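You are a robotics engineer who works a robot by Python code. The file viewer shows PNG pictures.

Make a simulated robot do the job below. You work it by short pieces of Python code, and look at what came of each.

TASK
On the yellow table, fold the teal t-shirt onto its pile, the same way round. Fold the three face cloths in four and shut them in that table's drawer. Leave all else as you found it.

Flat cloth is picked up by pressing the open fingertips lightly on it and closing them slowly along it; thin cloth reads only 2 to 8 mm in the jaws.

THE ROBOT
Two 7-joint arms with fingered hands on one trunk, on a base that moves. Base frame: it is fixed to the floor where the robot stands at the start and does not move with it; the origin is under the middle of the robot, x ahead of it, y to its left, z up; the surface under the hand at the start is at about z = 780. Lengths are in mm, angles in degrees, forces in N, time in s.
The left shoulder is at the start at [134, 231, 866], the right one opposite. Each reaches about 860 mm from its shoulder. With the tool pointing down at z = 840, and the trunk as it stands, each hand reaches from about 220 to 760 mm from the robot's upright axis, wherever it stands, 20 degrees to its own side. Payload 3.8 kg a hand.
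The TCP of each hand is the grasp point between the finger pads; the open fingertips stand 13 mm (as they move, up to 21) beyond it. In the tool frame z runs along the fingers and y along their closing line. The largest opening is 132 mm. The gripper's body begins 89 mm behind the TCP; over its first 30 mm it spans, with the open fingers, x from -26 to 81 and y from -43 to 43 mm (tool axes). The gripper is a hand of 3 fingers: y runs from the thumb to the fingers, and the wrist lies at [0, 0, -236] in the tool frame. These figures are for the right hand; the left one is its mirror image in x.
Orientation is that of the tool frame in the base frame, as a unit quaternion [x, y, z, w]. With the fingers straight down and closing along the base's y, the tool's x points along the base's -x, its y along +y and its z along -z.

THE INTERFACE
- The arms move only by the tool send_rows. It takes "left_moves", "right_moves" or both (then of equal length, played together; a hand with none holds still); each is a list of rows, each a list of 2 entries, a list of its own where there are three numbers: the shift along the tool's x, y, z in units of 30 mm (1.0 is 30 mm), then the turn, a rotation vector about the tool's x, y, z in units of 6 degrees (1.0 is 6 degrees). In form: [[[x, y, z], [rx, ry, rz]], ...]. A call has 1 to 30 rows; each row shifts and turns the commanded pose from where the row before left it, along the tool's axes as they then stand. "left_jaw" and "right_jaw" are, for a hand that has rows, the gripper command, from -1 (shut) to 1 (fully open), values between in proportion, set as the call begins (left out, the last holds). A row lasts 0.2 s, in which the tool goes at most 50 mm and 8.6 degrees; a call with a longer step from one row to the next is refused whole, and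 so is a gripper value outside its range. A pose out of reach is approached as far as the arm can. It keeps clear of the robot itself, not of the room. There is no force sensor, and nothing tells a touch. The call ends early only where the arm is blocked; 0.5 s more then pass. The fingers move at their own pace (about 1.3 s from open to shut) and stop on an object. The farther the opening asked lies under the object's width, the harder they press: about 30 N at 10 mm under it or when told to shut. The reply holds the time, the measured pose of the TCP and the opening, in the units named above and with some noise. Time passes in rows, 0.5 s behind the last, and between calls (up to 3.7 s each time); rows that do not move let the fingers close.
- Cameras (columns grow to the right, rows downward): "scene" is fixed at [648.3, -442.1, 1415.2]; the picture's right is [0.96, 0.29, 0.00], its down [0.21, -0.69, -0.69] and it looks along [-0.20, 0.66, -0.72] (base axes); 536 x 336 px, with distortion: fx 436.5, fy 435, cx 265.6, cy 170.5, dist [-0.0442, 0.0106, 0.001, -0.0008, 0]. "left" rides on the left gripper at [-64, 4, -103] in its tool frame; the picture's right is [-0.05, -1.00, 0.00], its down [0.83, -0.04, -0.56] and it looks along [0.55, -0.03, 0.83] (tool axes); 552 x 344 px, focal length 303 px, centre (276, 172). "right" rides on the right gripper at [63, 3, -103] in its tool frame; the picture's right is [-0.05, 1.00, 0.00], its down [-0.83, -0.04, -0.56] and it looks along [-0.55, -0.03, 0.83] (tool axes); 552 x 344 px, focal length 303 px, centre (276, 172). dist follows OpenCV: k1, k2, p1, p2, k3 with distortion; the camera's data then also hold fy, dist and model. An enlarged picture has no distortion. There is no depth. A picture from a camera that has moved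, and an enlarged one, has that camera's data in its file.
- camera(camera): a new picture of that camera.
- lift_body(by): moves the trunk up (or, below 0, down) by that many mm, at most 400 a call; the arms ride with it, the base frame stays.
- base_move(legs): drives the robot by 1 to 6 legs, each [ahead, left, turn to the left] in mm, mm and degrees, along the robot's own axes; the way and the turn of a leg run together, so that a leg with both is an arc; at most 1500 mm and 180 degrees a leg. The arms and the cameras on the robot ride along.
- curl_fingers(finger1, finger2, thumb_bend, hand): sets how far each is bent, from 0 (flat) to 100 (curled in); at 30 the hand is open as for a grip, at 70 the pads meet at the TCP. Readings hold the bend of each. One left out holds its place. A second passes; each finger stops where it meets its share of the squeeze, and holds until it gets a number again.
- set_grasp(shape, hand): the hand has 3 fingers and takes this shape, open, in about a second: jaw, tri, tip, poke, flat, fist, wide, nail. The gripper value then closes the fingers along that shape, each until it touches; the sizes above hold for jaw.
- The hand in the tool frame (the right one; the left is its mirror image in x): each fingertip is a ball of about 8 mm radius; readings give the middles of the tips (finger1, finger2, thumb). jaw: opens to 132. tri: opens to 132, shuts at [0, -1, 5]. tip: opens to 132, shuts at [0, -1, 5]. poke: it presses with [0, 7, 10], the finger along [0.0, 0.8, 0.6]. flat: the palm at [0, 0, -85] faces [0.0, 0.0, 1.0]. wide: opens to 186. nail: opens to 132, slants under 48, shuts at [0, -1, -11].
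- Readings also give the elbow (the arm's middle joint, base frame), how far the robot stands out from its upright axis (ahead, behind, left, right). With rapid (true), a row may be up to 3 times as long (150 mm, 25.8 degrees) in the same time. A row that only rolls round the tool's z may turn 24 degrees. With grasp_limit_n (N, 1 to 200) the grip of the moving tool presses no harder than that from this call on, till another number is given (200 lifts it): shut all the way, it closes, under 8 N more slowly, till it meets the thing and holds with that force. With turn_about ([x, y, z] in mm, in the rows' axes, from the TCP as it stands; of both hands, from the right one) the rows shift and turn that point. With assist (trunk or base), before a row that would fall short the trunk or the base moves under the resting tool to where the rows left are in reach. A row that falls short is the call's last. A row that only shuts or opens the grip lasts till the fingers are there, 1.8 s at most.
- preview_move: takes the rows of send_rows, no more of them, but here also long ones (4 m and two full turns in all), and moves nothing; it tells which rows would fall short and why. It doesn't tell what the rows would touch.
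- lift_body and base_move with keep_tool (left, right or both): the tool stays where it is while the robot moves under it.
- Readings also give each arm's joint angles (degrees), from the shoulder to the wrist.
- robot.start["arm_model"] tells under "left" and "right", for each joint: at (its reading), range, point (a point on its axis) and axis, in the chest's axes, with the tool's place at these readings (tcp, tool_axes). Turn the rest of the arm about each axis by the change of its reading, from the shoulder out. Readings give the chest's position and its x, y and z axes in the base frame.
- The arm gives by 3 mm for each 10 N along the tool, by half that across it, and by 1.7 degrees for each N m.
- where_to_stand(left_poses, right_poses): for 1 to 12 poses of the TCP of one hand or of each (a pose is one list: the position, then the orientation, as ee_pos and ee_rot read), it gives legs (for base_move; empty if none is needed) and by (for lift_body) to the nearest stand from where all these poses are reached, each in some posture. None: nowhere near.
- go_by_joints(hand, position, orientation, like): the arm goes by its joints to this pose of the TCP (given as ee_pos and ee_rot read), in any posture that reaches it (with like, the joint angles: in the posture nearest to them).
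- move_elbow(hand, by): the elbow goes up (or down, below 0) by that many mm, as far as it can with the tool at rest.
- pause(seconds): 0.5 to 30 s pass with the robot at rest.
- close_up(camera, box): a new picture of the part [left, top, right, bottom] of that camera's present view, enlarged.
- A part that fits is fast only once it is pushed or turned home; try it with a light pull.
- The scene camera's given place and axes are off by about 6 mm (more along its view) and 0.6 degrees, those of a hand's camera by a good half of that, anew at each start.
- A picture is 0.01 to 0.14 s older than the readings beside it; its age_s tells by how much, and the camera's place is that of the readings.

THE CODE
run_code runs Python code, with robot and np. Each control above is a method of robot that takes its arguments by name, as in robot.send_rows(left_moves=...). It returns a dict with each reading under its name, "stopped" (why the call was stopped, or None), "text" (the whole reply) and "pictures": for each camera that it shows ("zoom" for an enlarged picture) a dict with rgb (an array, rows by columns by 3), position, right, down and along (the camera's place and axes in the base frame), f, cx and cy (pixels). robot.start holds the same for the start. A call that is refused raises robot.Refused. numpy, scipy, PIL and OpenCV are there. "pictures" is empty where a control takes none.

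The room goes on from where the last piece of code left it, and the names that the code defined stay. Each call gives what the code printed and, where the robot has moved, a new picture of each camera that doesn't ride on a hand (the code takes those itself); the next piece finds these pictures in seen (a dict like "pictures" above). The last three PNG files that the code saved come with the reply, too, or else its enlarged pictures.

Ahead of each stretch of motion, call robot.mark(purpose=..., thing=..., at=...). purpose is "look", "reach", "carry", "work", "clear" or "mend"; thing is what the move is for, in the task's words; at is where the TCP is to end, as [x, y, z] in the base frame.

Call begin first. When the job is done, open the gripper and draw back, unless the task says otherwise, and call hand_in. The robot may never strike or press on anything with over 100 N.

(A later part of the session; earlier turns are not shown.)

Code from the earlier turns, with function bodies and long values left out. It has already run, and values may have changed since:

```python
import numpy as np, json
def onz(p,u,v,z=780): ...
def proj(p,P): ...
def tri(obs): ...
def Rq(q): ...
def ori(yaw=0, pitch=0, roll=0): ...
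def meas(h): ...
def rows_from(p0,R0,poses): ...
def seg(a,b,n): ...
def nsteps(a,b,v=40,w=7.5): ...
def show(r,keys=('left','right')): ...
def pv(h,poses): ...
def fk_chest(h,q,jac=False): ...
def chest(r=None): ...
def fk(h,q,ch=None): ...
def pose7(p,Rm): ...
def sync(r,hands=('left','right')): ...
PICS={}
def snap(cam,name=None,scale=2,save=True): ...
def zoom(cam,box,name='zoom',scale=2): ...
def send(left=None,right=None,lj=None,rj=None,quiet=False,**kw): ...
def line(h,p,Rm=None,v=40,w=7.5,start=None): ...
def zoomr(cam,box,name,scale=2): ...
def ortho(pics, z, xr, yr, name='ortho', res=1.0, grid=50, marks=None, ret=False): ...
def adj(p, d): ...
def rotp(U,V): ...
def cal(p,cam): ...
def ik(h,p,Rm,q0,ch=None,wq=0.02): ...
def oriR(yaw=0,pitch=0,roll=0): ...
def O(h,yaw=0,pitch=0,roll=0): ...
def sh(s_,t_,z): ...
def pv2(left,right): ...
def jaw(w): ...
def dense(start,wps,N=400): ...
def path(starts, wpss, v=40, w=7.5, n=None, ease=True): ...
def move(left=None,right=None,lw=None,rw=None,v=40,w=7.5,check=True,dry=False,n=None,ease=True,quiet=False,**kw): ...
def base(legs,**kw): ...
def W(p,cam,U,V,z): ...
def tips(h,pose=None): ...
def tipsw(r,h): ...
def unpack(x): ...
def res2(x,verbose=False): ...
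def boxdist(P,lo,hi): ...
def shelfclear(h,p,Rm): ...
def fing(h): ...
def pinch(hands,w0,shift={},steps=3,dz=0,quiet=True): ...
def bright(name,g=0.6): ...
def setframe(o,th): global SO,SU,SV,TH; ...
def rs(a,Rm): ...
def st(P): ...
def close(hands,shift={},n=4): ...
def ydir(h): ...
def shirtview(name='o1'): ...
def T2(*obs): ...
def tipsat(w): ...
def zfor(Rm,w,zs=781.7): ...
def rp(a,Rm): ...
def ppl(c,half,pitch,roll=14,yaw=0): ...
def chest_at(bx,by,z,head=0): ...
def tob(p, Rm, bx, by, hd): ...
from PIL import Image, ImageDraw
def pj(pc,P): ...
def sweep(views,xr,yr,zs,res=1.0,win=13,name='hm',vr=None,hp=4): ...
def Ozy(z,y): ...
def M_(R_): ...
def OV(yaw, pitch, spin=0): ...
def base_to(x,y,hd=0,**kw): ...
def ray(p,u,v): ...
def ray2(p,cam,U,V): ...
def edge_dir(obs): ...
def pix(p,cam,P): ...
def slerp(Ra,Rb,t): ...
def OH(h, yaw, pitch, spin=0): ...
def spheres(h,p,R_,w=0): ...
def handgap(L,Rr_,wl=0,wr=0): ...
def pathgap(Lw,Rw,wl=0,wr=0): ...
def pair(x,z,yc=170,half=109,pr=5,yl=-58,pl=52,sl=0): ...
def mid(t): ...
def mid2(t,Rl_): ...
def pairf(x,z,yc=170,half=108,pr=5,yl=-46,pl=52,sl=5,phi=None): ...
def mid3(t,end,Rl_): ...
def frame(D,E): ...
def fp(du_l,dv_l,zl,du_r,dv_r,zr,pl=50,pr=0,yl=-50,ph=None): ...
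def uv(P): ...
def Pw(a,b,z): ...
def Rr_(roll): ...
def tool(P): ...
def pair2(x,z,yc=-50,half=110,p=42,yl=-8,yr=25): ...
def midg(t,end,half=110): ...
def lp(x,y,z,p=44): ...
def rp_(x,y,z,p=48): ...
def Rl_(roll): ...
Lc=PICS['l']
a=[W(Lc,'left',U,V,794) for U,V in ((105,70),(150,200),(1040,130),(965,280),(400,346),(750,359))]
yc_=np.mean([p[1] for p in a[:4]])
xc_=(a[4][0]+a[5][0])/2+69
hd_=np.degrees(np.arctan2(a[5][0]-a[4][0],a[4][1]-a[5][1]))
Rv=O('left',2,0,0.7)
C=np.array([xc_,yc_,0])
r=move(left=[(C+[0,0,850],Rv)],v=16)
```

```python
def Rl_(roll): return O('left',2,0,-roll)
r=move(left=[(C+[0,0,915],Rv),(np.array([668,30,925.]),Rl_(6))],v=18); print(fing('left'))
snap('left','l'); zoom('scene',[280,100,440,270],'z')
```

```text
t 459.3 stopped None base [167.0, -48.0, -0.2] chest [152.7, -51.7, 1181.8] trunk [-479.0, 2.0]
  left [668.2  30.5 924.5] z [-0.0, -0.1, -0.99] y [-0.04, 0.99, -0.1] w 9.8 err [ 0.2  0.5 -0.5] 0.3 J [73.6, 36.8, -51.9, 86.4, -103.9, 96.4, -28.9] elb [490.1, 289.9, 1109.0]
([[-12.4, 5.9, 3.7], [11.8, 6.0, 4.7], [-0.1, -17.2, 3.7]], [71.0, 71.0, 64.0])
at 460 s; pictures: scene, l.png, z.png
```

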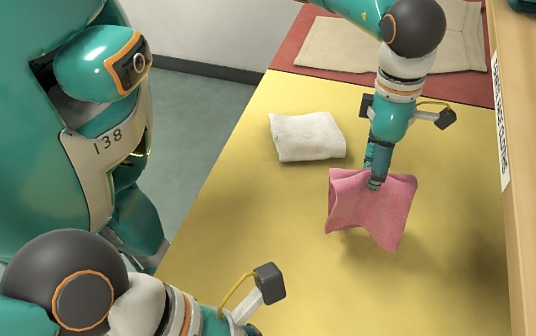

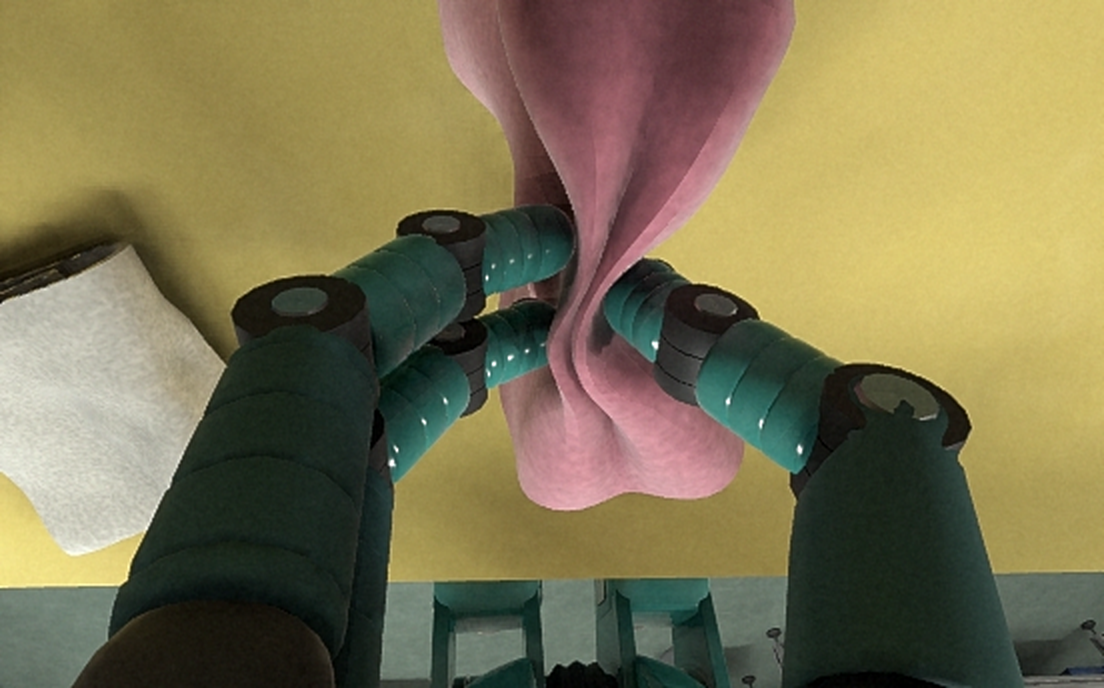

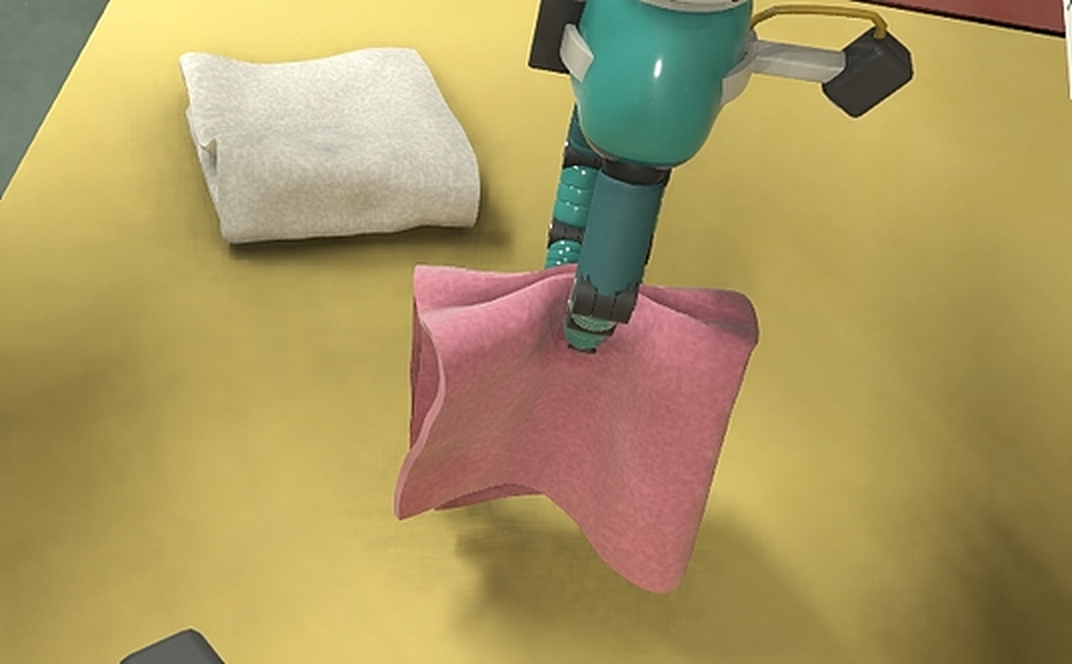

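```python
zoom('scene',[310,160,390,245],'z'); bright('z',1.3)
```

```text
at 461 s; pictures: z.png
```

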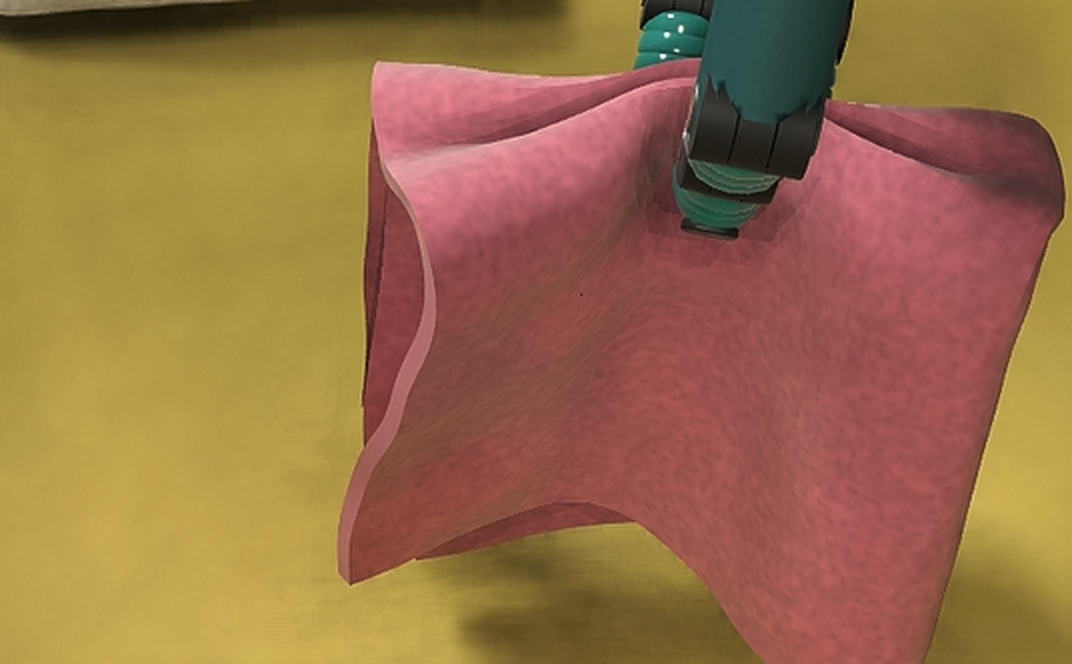

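```python
x0=680; y0=95
Lw=[(np.array([x0,y0-12,905.]),Rl_(16)),(np.array([x0,y0+18,881.]),Rl_(25)),(np.array([x0,y0+56,856.]),Rl_(36)),(np.array([x0,y0+92,833.]),Rl_(47)),(np.array([x0,y0+116,816.]),Rl_(54))]
R5=Rl_(54); ye=y0+116
rel=[(np.array([x0,ye+d,z],float),R5) for d,z in ((1,817),(5,819),(14,820),(26,820),(41,820),(58,822),(73,828))]
move(left=Lw+rel[-1:],v=40,dry=True)
r=move(left=Lw,v=20,w=6)
zoom('scene',[300,90,460,240],'z0')
robot.mark(purpose='clear',thing='the pink face cloth',at=[x0,ye+73,828])
r=send(left=rel,lj=jaw(32))
snap('left','l'); zoom('scene',[300,90,460,240],'z')
```

```text
PREVIEW 10 rows: every row is in reach
t 463.6 stopped None base [167.0, -48.0, -0.2] chest [152.3, -51.7, 1182.0] trunk [-479.0, 2.0]
  left [681.1 211.2 815.5] z [0.03, -0.81, -0.59] y [-0.02, 0.59, -0.81] w 9.8 err [ 1.1  0.2 -0.5] 0.3 J [42.3, 46.1, -25.3, 54.6, -70.6, 82.3, -94.6] elb [380.9, 384.9, 1013.1]
t 465.4 stopped None base [167.0, -48.0, -0.2] chest [152.3, -51.7, 1182.0] trunk [-479.0, 2.0]
  left [680.9 284.6 828.1] z [0.03, -0.81, -0.59] y [-0.02, 0.59, -0.81] w 32.8 err [0.9 0.6 0.1] 0.3 J [47.2, 48.8, -25.0, 39.3, -68.9, 91.3, -104.7] elb [396.1, 390.8, 1038.9]
at 465 s; pictures: scene, z0.png, l.png, z.png
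```

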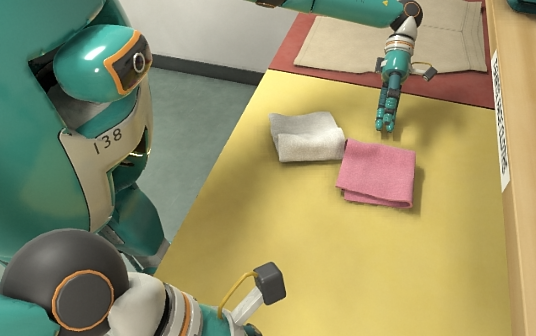

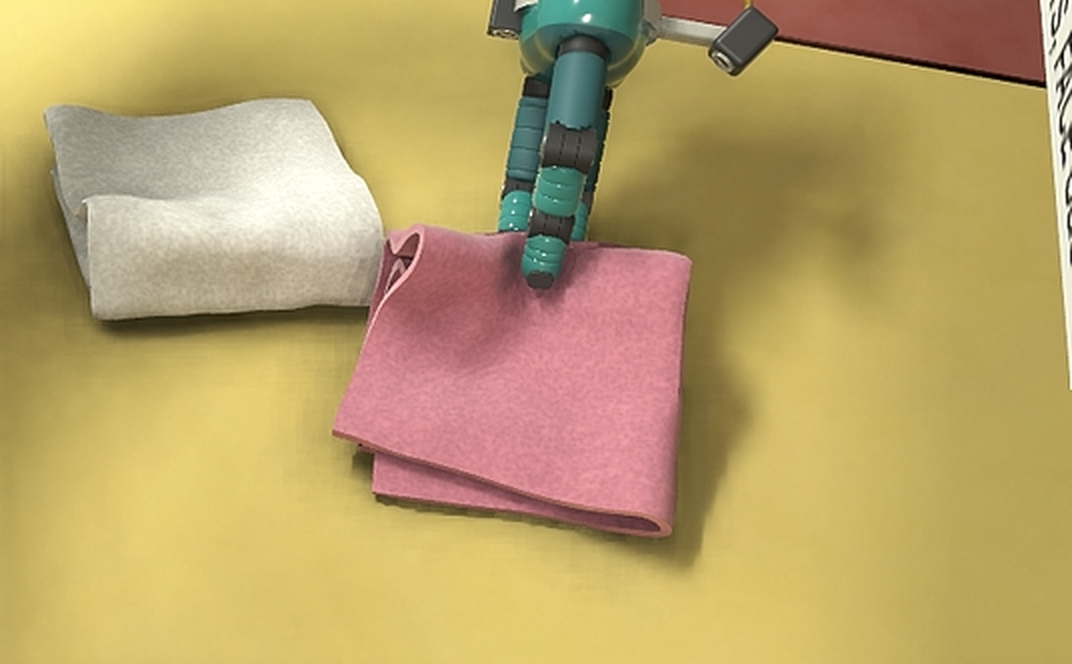

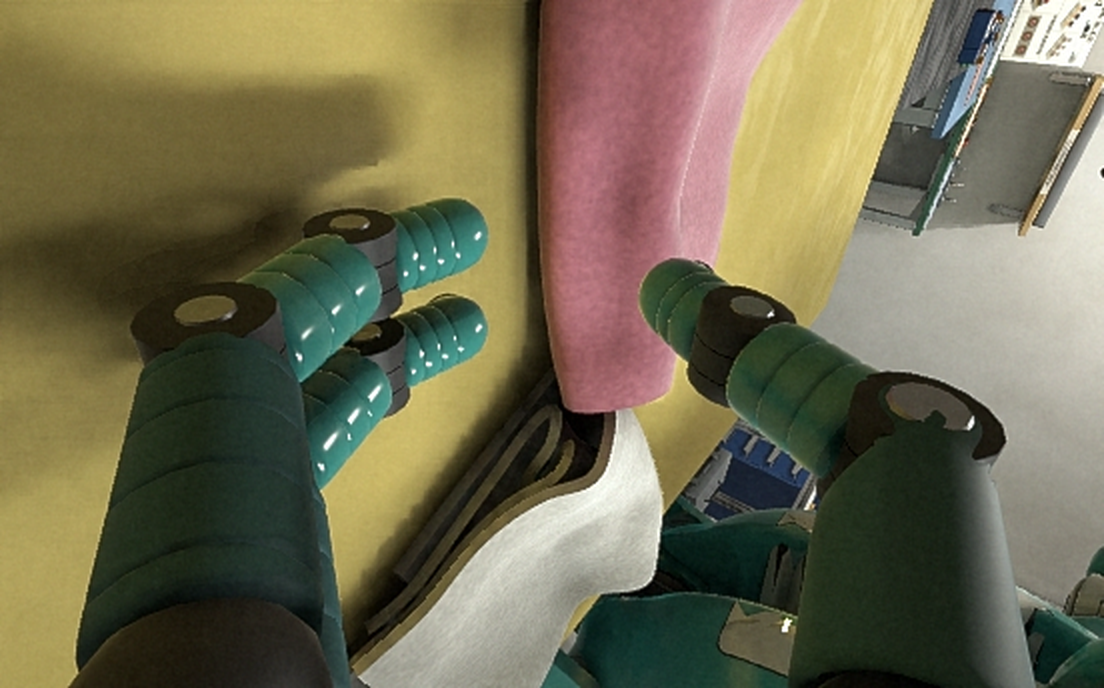

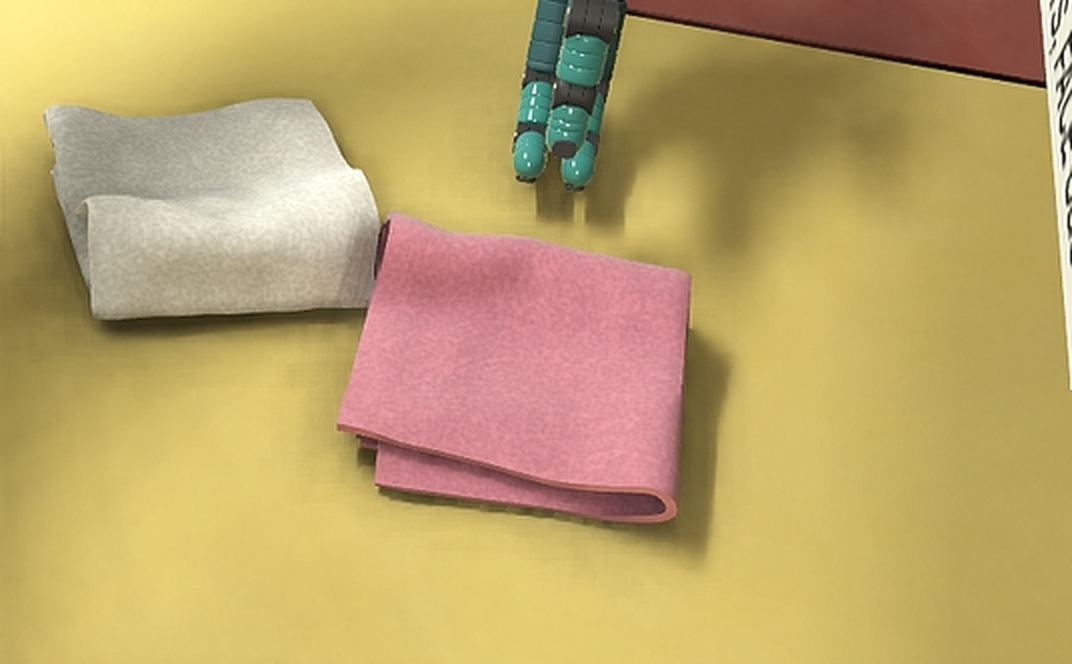

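```python
Z=PICS['z']
for nm,U,V,z in (('top',338,426,803),('2nd',376,484,793),('3rd',358,440,791),('4th',362,447,786),('far top',672,500,805),('roll near',392,214,815),('roll far',690,272,812)):
    print(nm,np.round(W(Z,'scene',U,V,z)))
zoom('scene',[325,170,425,220],'z2'); bright('z2',1.3)
```

```text
top [607. 107. 803.]
2nd [628.  88. 793.]
3rd [616. 112. 791.]
4th [619. 113. 786.]
far top [747. 105. 805.]
roll near [607. 234. 815.]
roll far [744. 238. 812.]
at 465 s; pictures: z2.png
```

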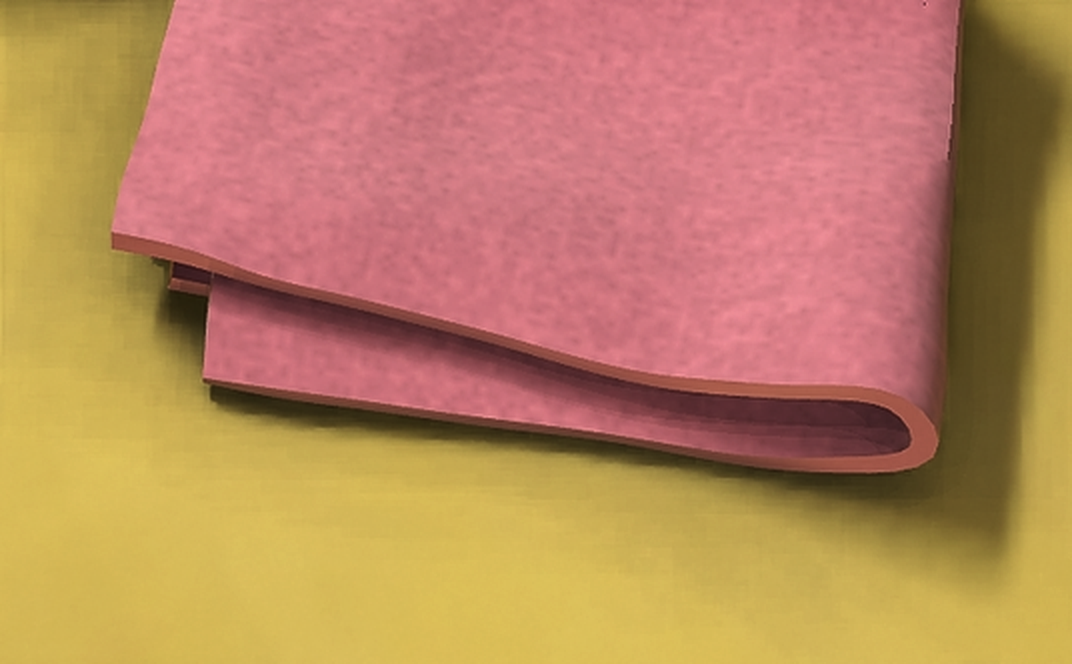

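```python
zoom('left',[175,175,345,344],'z'); im=Image.open('z.png').rotate(90,expand=True); Image.fromarray((255*(np.asarray(im)/255.)**0.5).astype(np.uint8)).save('z.png')
```

```text
at 465 s; pictures: z.png
```

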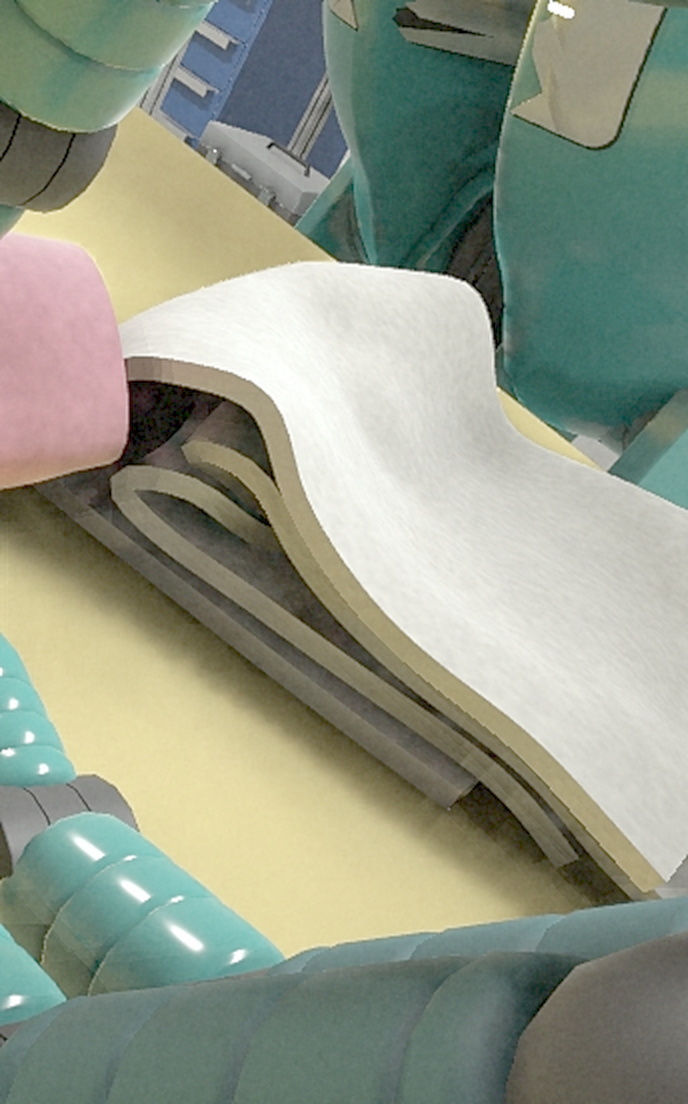

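```python
Z=PICS['z']
for nm,x,y,z in (('lowest',455,803,783),('3rd',570,858,786),('2nd',640,895,790),('top',662,882,795),('inner crest low',112,495,795),('valley',275,550,797),('inner crest up',187,450,805),('outer top',200,365,818)):
    print(nm,np.round(W(Z,'left',1104-y,x,z)))
S=snap('scene','s')
for nm,U,V,z in (('NL',540,228,800),('FL',657,225,797),('NR',562,322,786),('FR',690,314,786)): print(nm,np.round(W(PICS['s'],'scene',U,V,z)))
```

```text
lowest [570. 301. 783.]
3rd [559. 316. 786.]
2nd [558. 326. 790.]
top [560. 327. 795.]
inner crest low [609. 239. 795.]
valley [583. 255. 797.]
inner crest up [597. 238. 805.]
outer top [596. 230. 818.]
NL [427. 279. 800.]
FL [550. 326. 797.]
NR [487. 158. 786.]
FR [610. 207. 786.]
at 465 s; pictures: s.png
```

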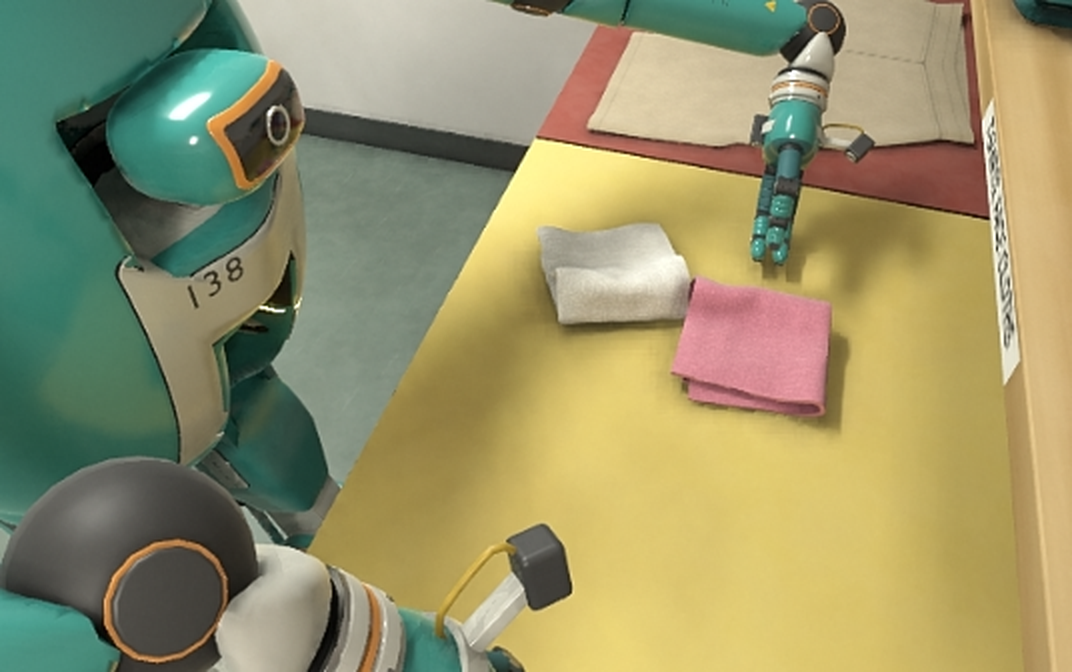

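```python
def showp(k,name,g=0.55,rot=0):
    im=Image.fromarray((255*(np.asarray(PICS[k]['rgb'])/255.)**g).astype(np.uint8)).resize((1104,688),Image.BICUBIC)
    if rot: im=im.rotate(rot,expand=True)
    im.save(name+'.png')
showp('uL','a'); showp('uR','b'); showp('pkR2','c',0.6)
```

```text
at 465 s; pictures: a.png, b.png, c.png
```

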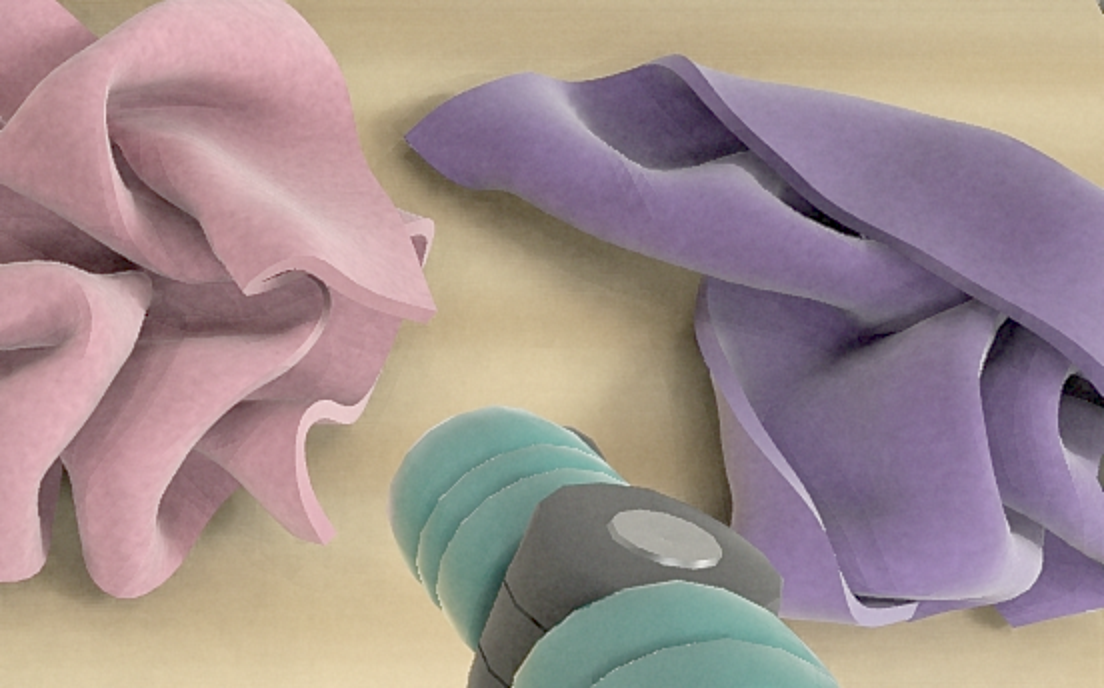

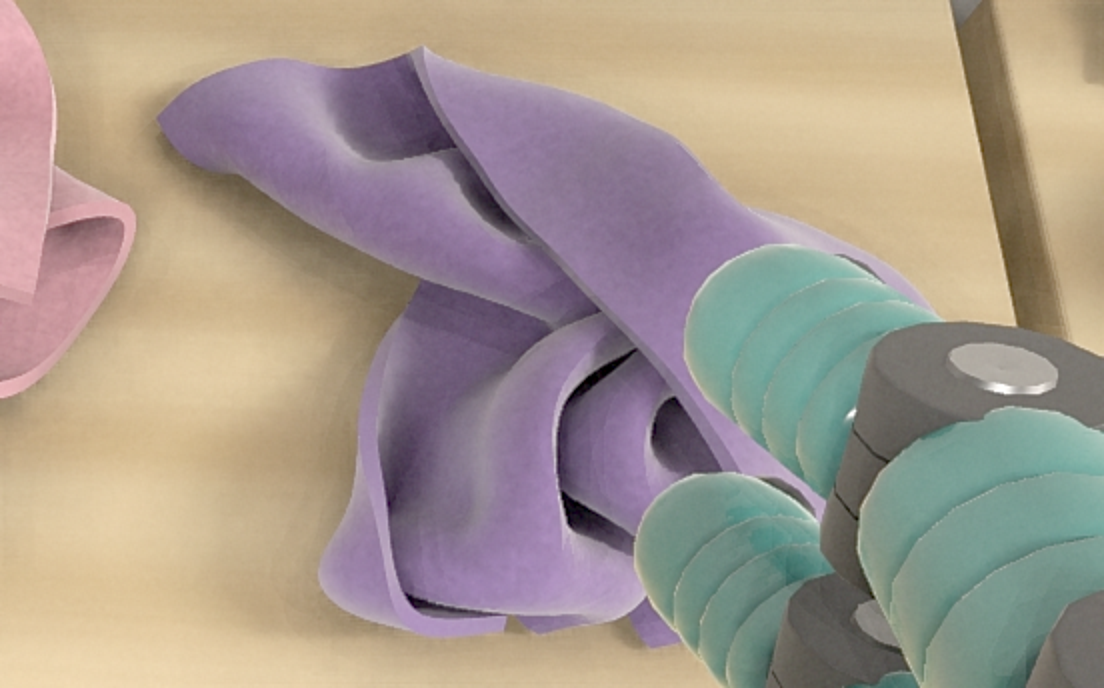

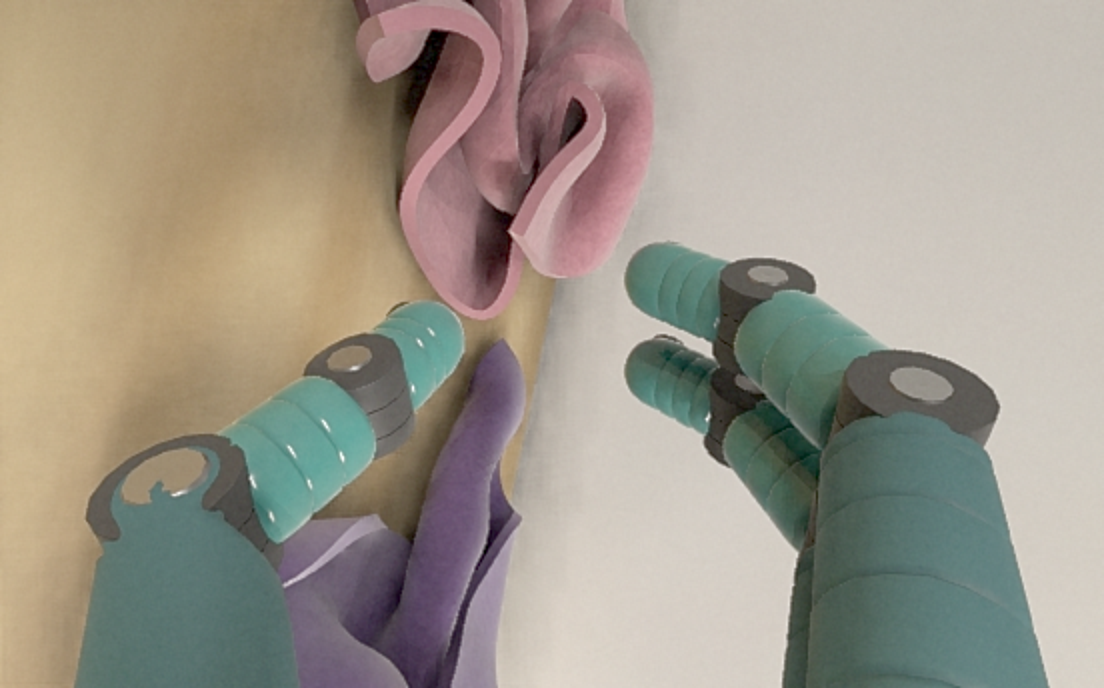

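```python
robot.mark(purpose='reach',thing='the purple face cloth',at=[865,-325,1160])
Lw=[(np.array([660,290,900.]),O('left',-5,15,-42)),(np.array([650,250,1010.]),OH('left',-45,50,65)),(np.array([665,205,1110.]),OH('left',-42,66,88))]
Rw=[(np.array([650,-285,1110.]),OH('right',10,46,68)),(np.array([700,-250,1230.]),OH('right',0,52,82)),(np.array([790,-235,1290.]),OH('right',-8,55,90))]
print([shelfclear('right',*w) for w in Rw],[shelfclear('left',*w) for w in Lw])
r=move(left=Lw,right=Rw,lw=50,rw=110,v=40,w=8)
r=base_to(178,-130,0)
snap('right','r')
```

```text
[np.float64(135.57878536508213), np.float64(166.4309785622425), np.float64(180.66289771415697)] [np.float64(89.444950551787), np.float64(108.80961791533085), np.float64(104.1049462031774)]
t 469.6 stopped None base [166.9, -48.0, -0.2] chest [153.2, -52.0, 1181.3] trunk [-479.0, 2.0]
  left [ 665.3  205.4 1110.1] z [0.68, -0.61, -0.41] y [0.68, 0.73, 0.04] w 49.9 err [0.3 0.4 0.1] 0.2 J [22.1, 70.8, 4.3, 120.0, -91.1, 48.9, -98.9] elb [269.0, 488.1, 1086.1]
  right [ 790.2 -234.9 1289.8] z [0.81, -0.11, -0.57] y [-0.14, -0.99, -0.0] w 108.8 err [ 0.2  0.1 -0.2] 0.2 J [106.8, 58.2, -59.0, 93.7, -121.2, 88.8, -26.8] elb [457.0, -445.1, 1308.9]
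t 471.3 stopped None base [179.8, -136.2, 0.3] chest [164.7, -133.7, 1181.5] trunk [-479.0, 3.0]
  left [ 675.8  125.8 1109.9] z [0.68, -0.61, -0.41] y [0.68, 0.73, 0.04] w 49.9 err [0. 0. 0.] 0.0 J [22.1, 70.8, 4.3, 120.0, -91.1, 48.9, -98.9] elb [278.2, 408.1, 1086.1]
  right [ 802.7 -314.3 1289.1] z [0.81, -0.11, -0.57] y [-0.13, -0.99, -0.0] w 108.8 err [0. 0. 0.] 0.0 J [106.7, 58.3, -59.0, 93.7, -121.3, 88.6, -26.9] elb [470.2, -524.8, 1307.9]
stands out [650.0, 280.0, 620.0, 470.0]
at 471 s; pictures: scene, r.png
```

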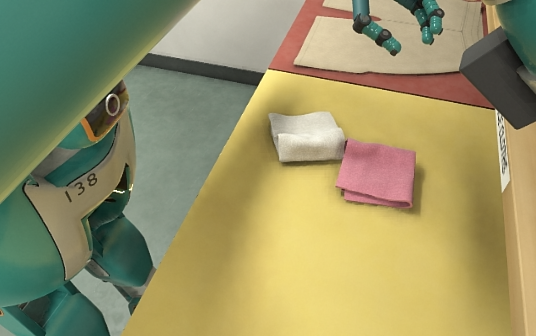

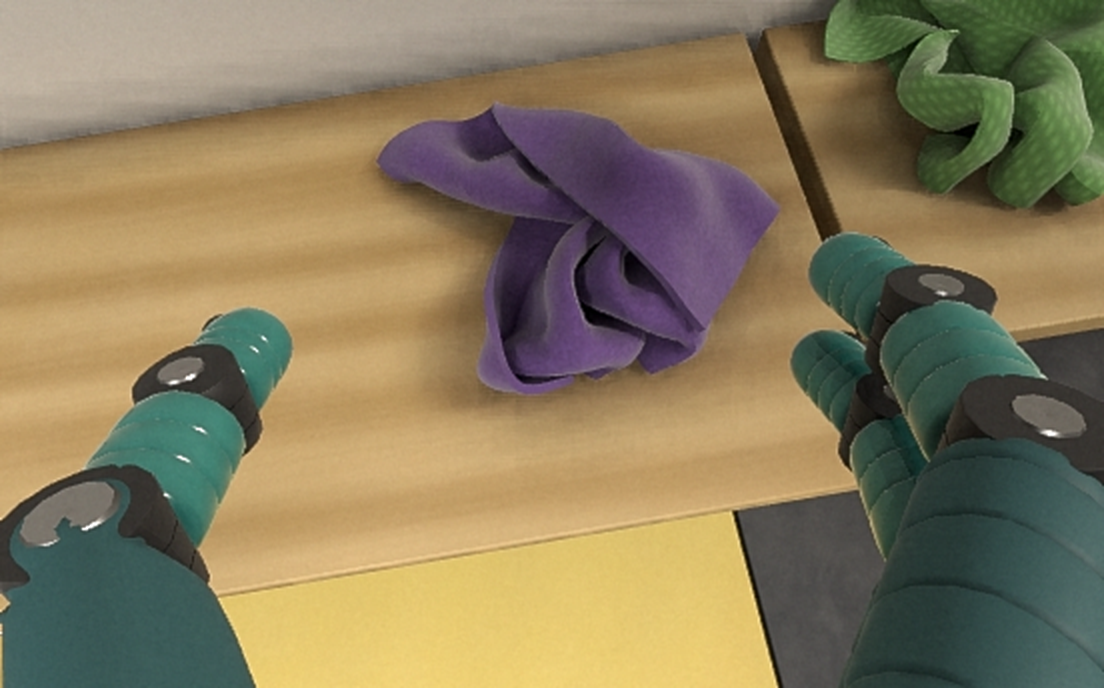

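```python
PICS['uR2w']=PICS['r']
zoom('right',[220,80,400,210],'uR2'); showp('uR2','a',0.55)
```

```text
at 471 s; pictures: uR2.png, a.png
```

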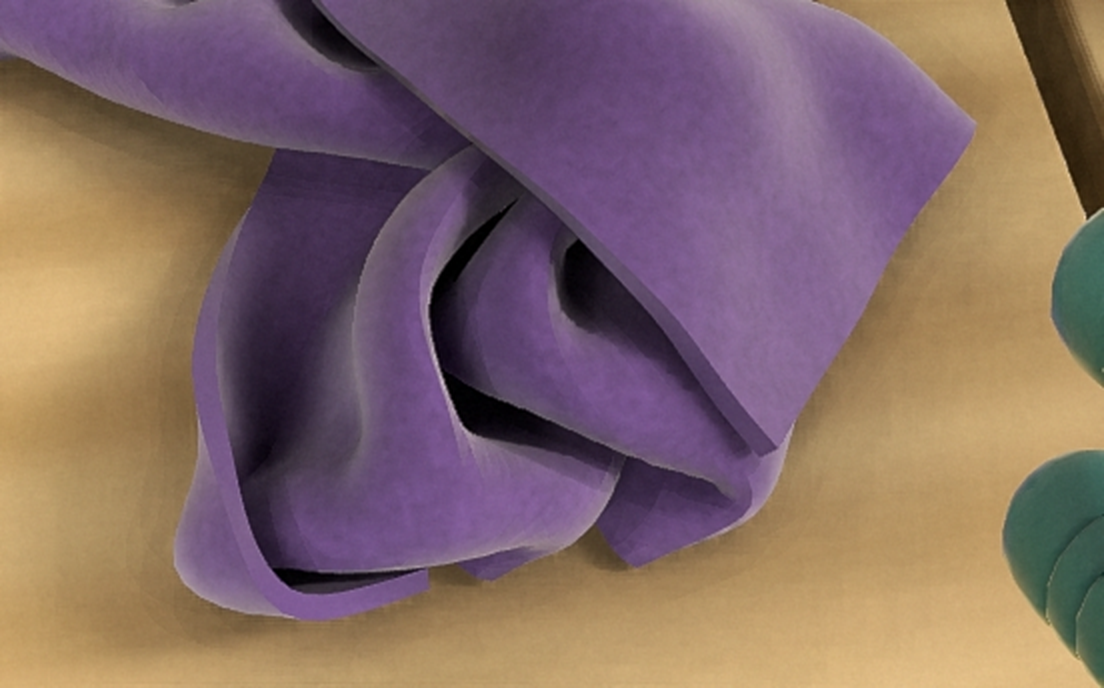

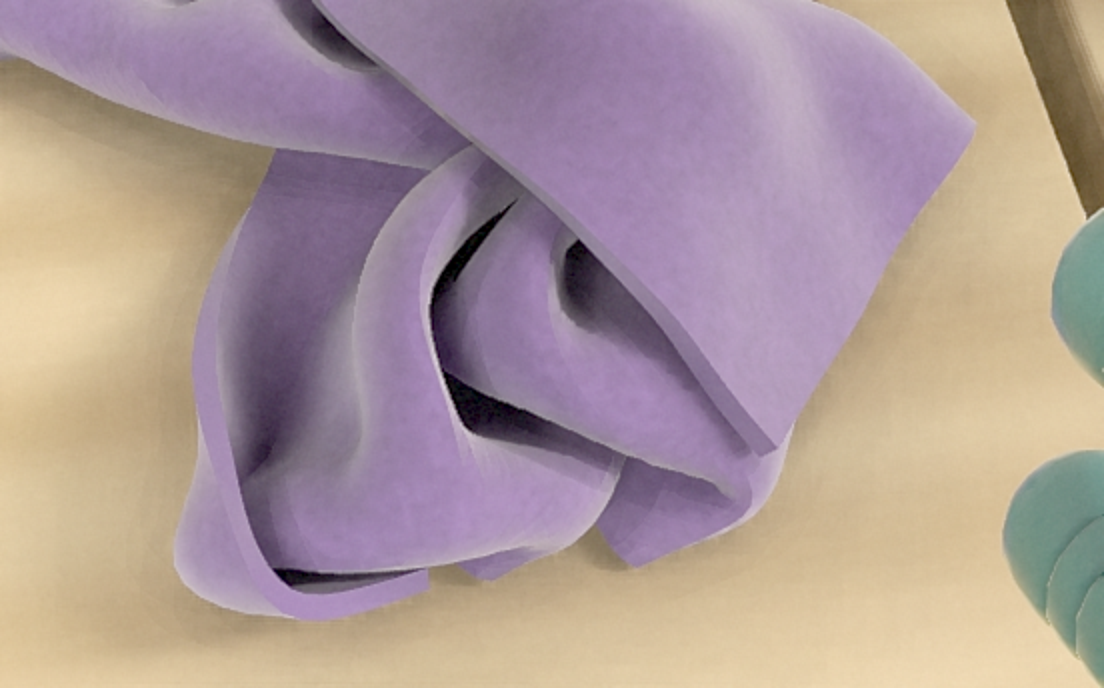

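```python
u2,uR=PICS['uR2'],PICS['uR']
print('Q2',T2((u2,'right',428,570),(uR,'right',505,617)),'Q3',T2((u2,'right',636,566),(uR,'right',650,648)))
for z in (1145,1160,1175): print(z,'Q1',np.round(W(u2,'right',775,448,z)),'e1',np.round(W(u2,'right',650,300,z)),'e2',np.round(W(u2,'right',880,270,z)))
Q=W(u2,'right',775,448,1158)
Rg=OH('right',-22,62,0); hd=np.array([np.cos(np.radians(-25)),np.sin(np.radians(-25)),0])
G=Q+[22,4,6]; pre=G-62*hd+[0,0,18]; print(G,pre)
mid_=(np.array([812,-352,1232.]),OH('right',-15,58,45))
move(right=[mid_,(pre,Rg),(G,Rg)],dry=True)
for p_,R_ in (mid_,(pre,Rg),(G,Rg)): 
    wr=p_-236*M_(R_)[:,2]; print(np.round(wr),round(np.linalg.norm(wr-[648,-442,1415])))
```

```text
Q2 (array([ 840.1, -327.3, 1148.3]), [0.20553040822658178, 0.20553040822651025]) Q3 (array([ 838.8, -364.8, 1134.1]), [0.33455087353114477, 0.33455087353133617])
1145 Q1 [ 853. -392. 1145.] e1 [ 886. -377. 1145.] e2 [ 884. -420. 1145.]
1160 Q1 [ 847. -387. 1160.] e1 [ 878. -373. 1160.] e2 [ 876. -413. 1160.]
1175 Q1 [ 842. -383. 1175.] e1 [ 871. -370. 1175.] e2 [ 869. -407. 1175.]
[ 870.  -383.7 1164. ] [ 813.8 -357.5 1182. ]
PREVIEW 14 rows: every row is in reach
[ 619. -300. 1357.] 156
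[ 621. -279. 1293.] 205
[ 677. -306. 1275.] 198
at 471 s; pictures: scene
```

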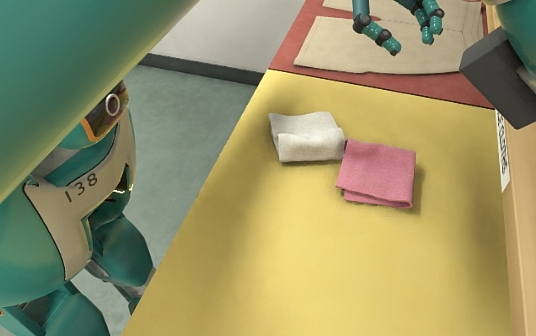

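```python
pre=G-68*hd+[0,0,20]
r=move(right=[mid_,(pre,Rg)],rw=34,v=35,w=8)
snap('right','r'); zoom('right',[170,0,350,190],'z'); showp('z','a',0.55); print(pix(PICS['z'],'right',Q))
```

```text
t 474.1 stopped None base [179.8, -136.4, 0.3] chest [164.5, -133.3, 1181.5] trunk [-479.0, 3.0]
  right [ 807.7 -354.9 1183.9] z [0.82, -0.33, -0.47] y [0.44, -0.17, 0.88] w 35.1 err [-0.6  0.1 -0.1] 0.3 J [107.2, 60.8, -81.9, 104.4, -133.9, 86.2, -88.7] elb [465.0, -536.0, 1302.1]
[613. 502.]
at 474 s; pictures: scene, r.png, z.png, a.png
```

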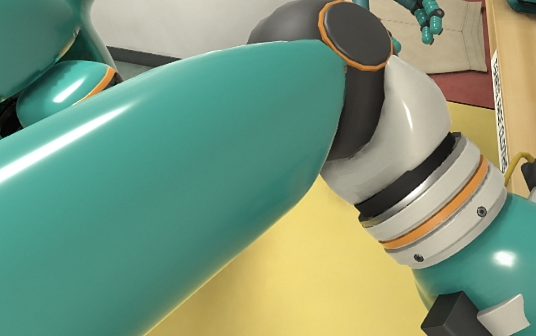

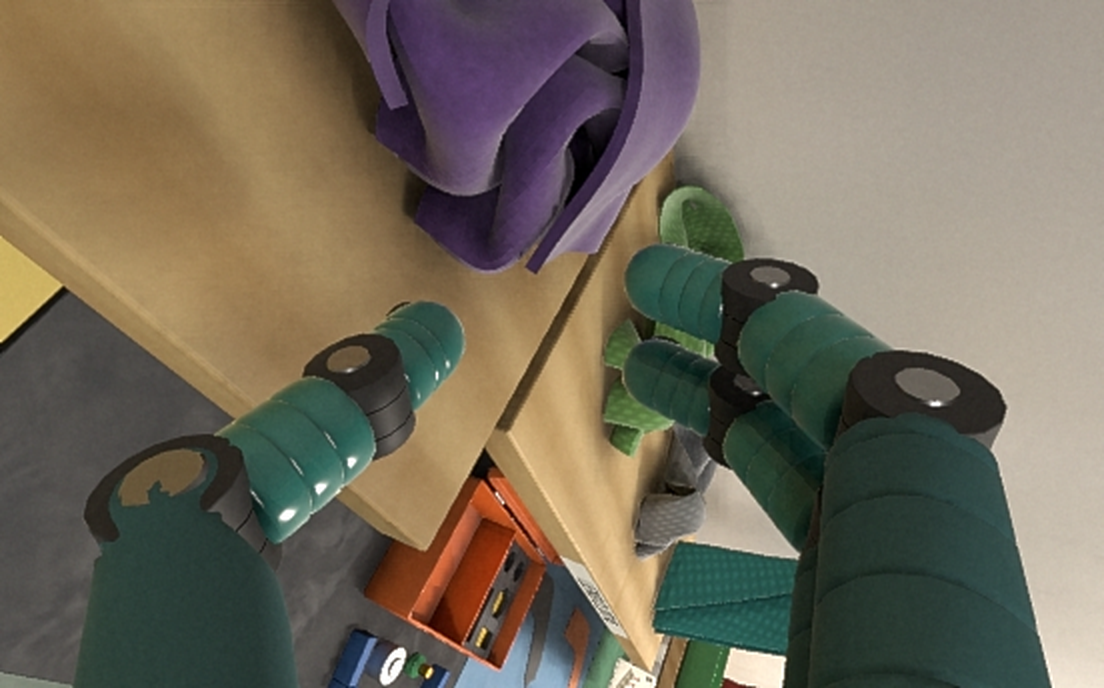

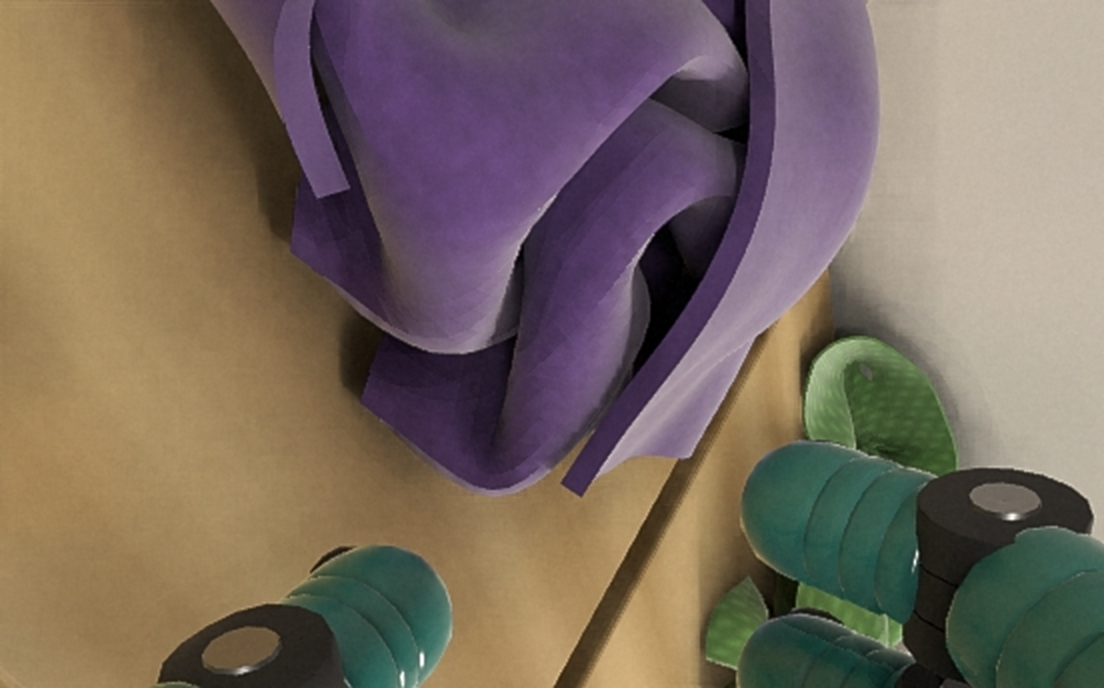

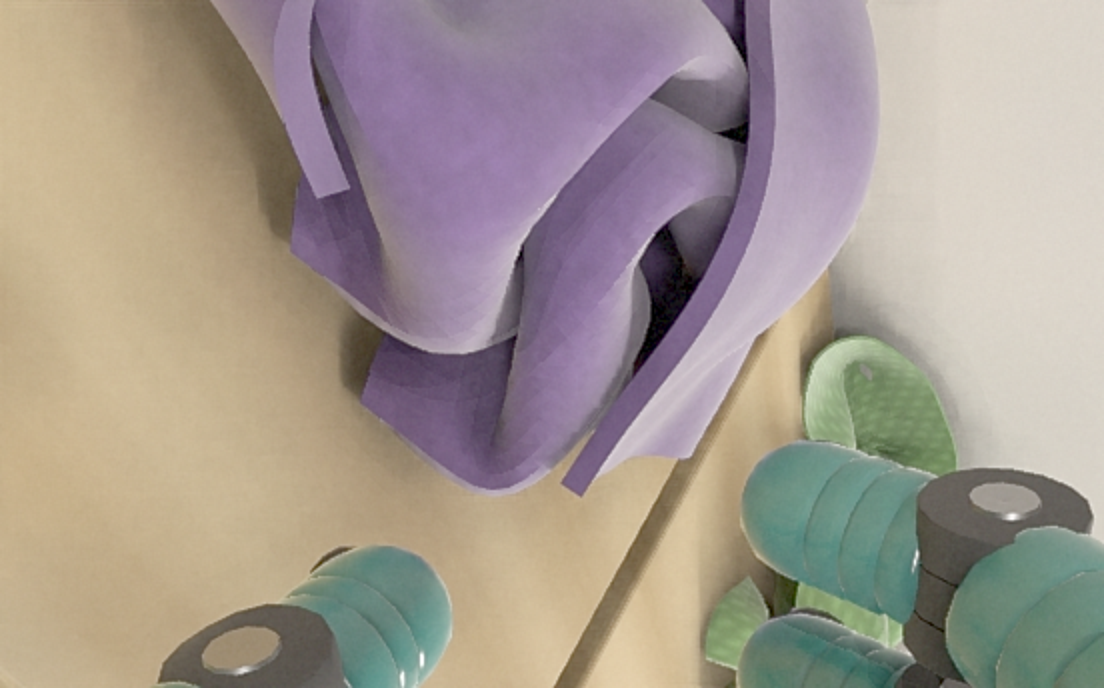

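```python
z3=PICS['z']; PICS['uR3']=z3
Q,res=T2((u2,'right',777,448),(z3,'right',582,495)); print('Q1',Q,res)
print('Q2',T2((u2,'right',428,570),(z3,'right',349,189)),'Q3',T2((u2,'right',636,566),(z3,'right',363,403)),'e2 end',T2((u2,'right',975,123),(z3,'right',690,458)))
print('crease tip',T2((u2,'right',735,497),(z3,'right',497,445)))
def curve3(pa,ca,pts,pb,cb,poly):
    # points on a curve in picture a, matched to a polyline in picture b by the epipolar constraint
    poly=np.array(poly,float); out=[]
    dense=np.concatenate([np.linspace(poly[i],poly[i+1],30) for i in range(len(poly)-1)])
    for U,V in pts:
        best=min((T2((pa,ca,U,V),(pb,cb,*q)) for q in dense),key=lambda t:t[1][0]); out.append(np.round(best[0],1))
    return out
print('e1',curve3(u2,'right',[(720,372),(665,307),(590,232),(500,155)],z3,'right',[(582,495),(640,405),(705,320),(755,230),(773,140),(773,5)]))
print('roll crest',curve3(u2,'right',[(700,440),(640,390),(570,335)],z3,'right',[(540,470),(600,400),(635,330),(638,260),(680,210)]))
```

```text
Q1 [ 850.6 -390.6 1150.1] [0.2934671698753641, 0.29346716987530297]
Q2 (array([ 844.4, -328.4, 1135. ]), [0.48705176209763146, 0.4870517620975419]) Q3 (array([ 843.5, -368.2, 1118.3]), [0.7025826337039953, 0.7025826337039407]) e2 end (array([ 918.7, -453.5, 1131.4]), [0.8729467805677242, 0.8729467805675807])
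crease tip (array([ 850.3, -384.4, 1134.3]), [1.7299243113423104, 1.7299243113422706])
e1 [array([ 864.2, -382.8, 1156.1]), array([ 874.6, -374.5, 1163.5]), array([ 887.4, -363.6, 1170.6]), array([ 906.4, -352.1, 1168.5])]
roll crest [array([ 854.3, -377.5, 1151.2]), array([ 862.5, -368.1, 1157.9]), array([ 874.9, -358.5, 1158.1])]
at 474 s; pictures: none, as the robot has not moved
```

```python
Rg=OH('right',-8,53,4); G=np.array([876,-394,1158.])
Rw=[(np.array([828,-398,1172.]),OH('right',-12,56,2)),(np.array([852,-404,1159.]),Rg),(G,Rg)]
r=move(right=Rw,v=16)
snap('right','r'); showp('r','a',0.6); print(pix(PICS['r'],'right',Q),Rg.inv().apply(Q-G))
```

```text
t 476.0 stopped None base [179.8, -136.4, 0.3] chest [164.6, -133.3, 1181.5] trunk [-479.0, 3.0]
  right [ 875.9 -393.  1158.2] z [0.79, -0.11, -0.6] y [0.58, -0.15, 0.8] w 35.1 err [-0.1  1.   0.2] 0.1 J [101.8, 63.8, -79.2, 86.7, -121.1, 62.7, -112.3] elb [459.1, -555.9, 1282.0]
[439. 390.] [ -1.7 -21.6 -15.7]
at 476 s; pictures: scene, r.png, a.png
```

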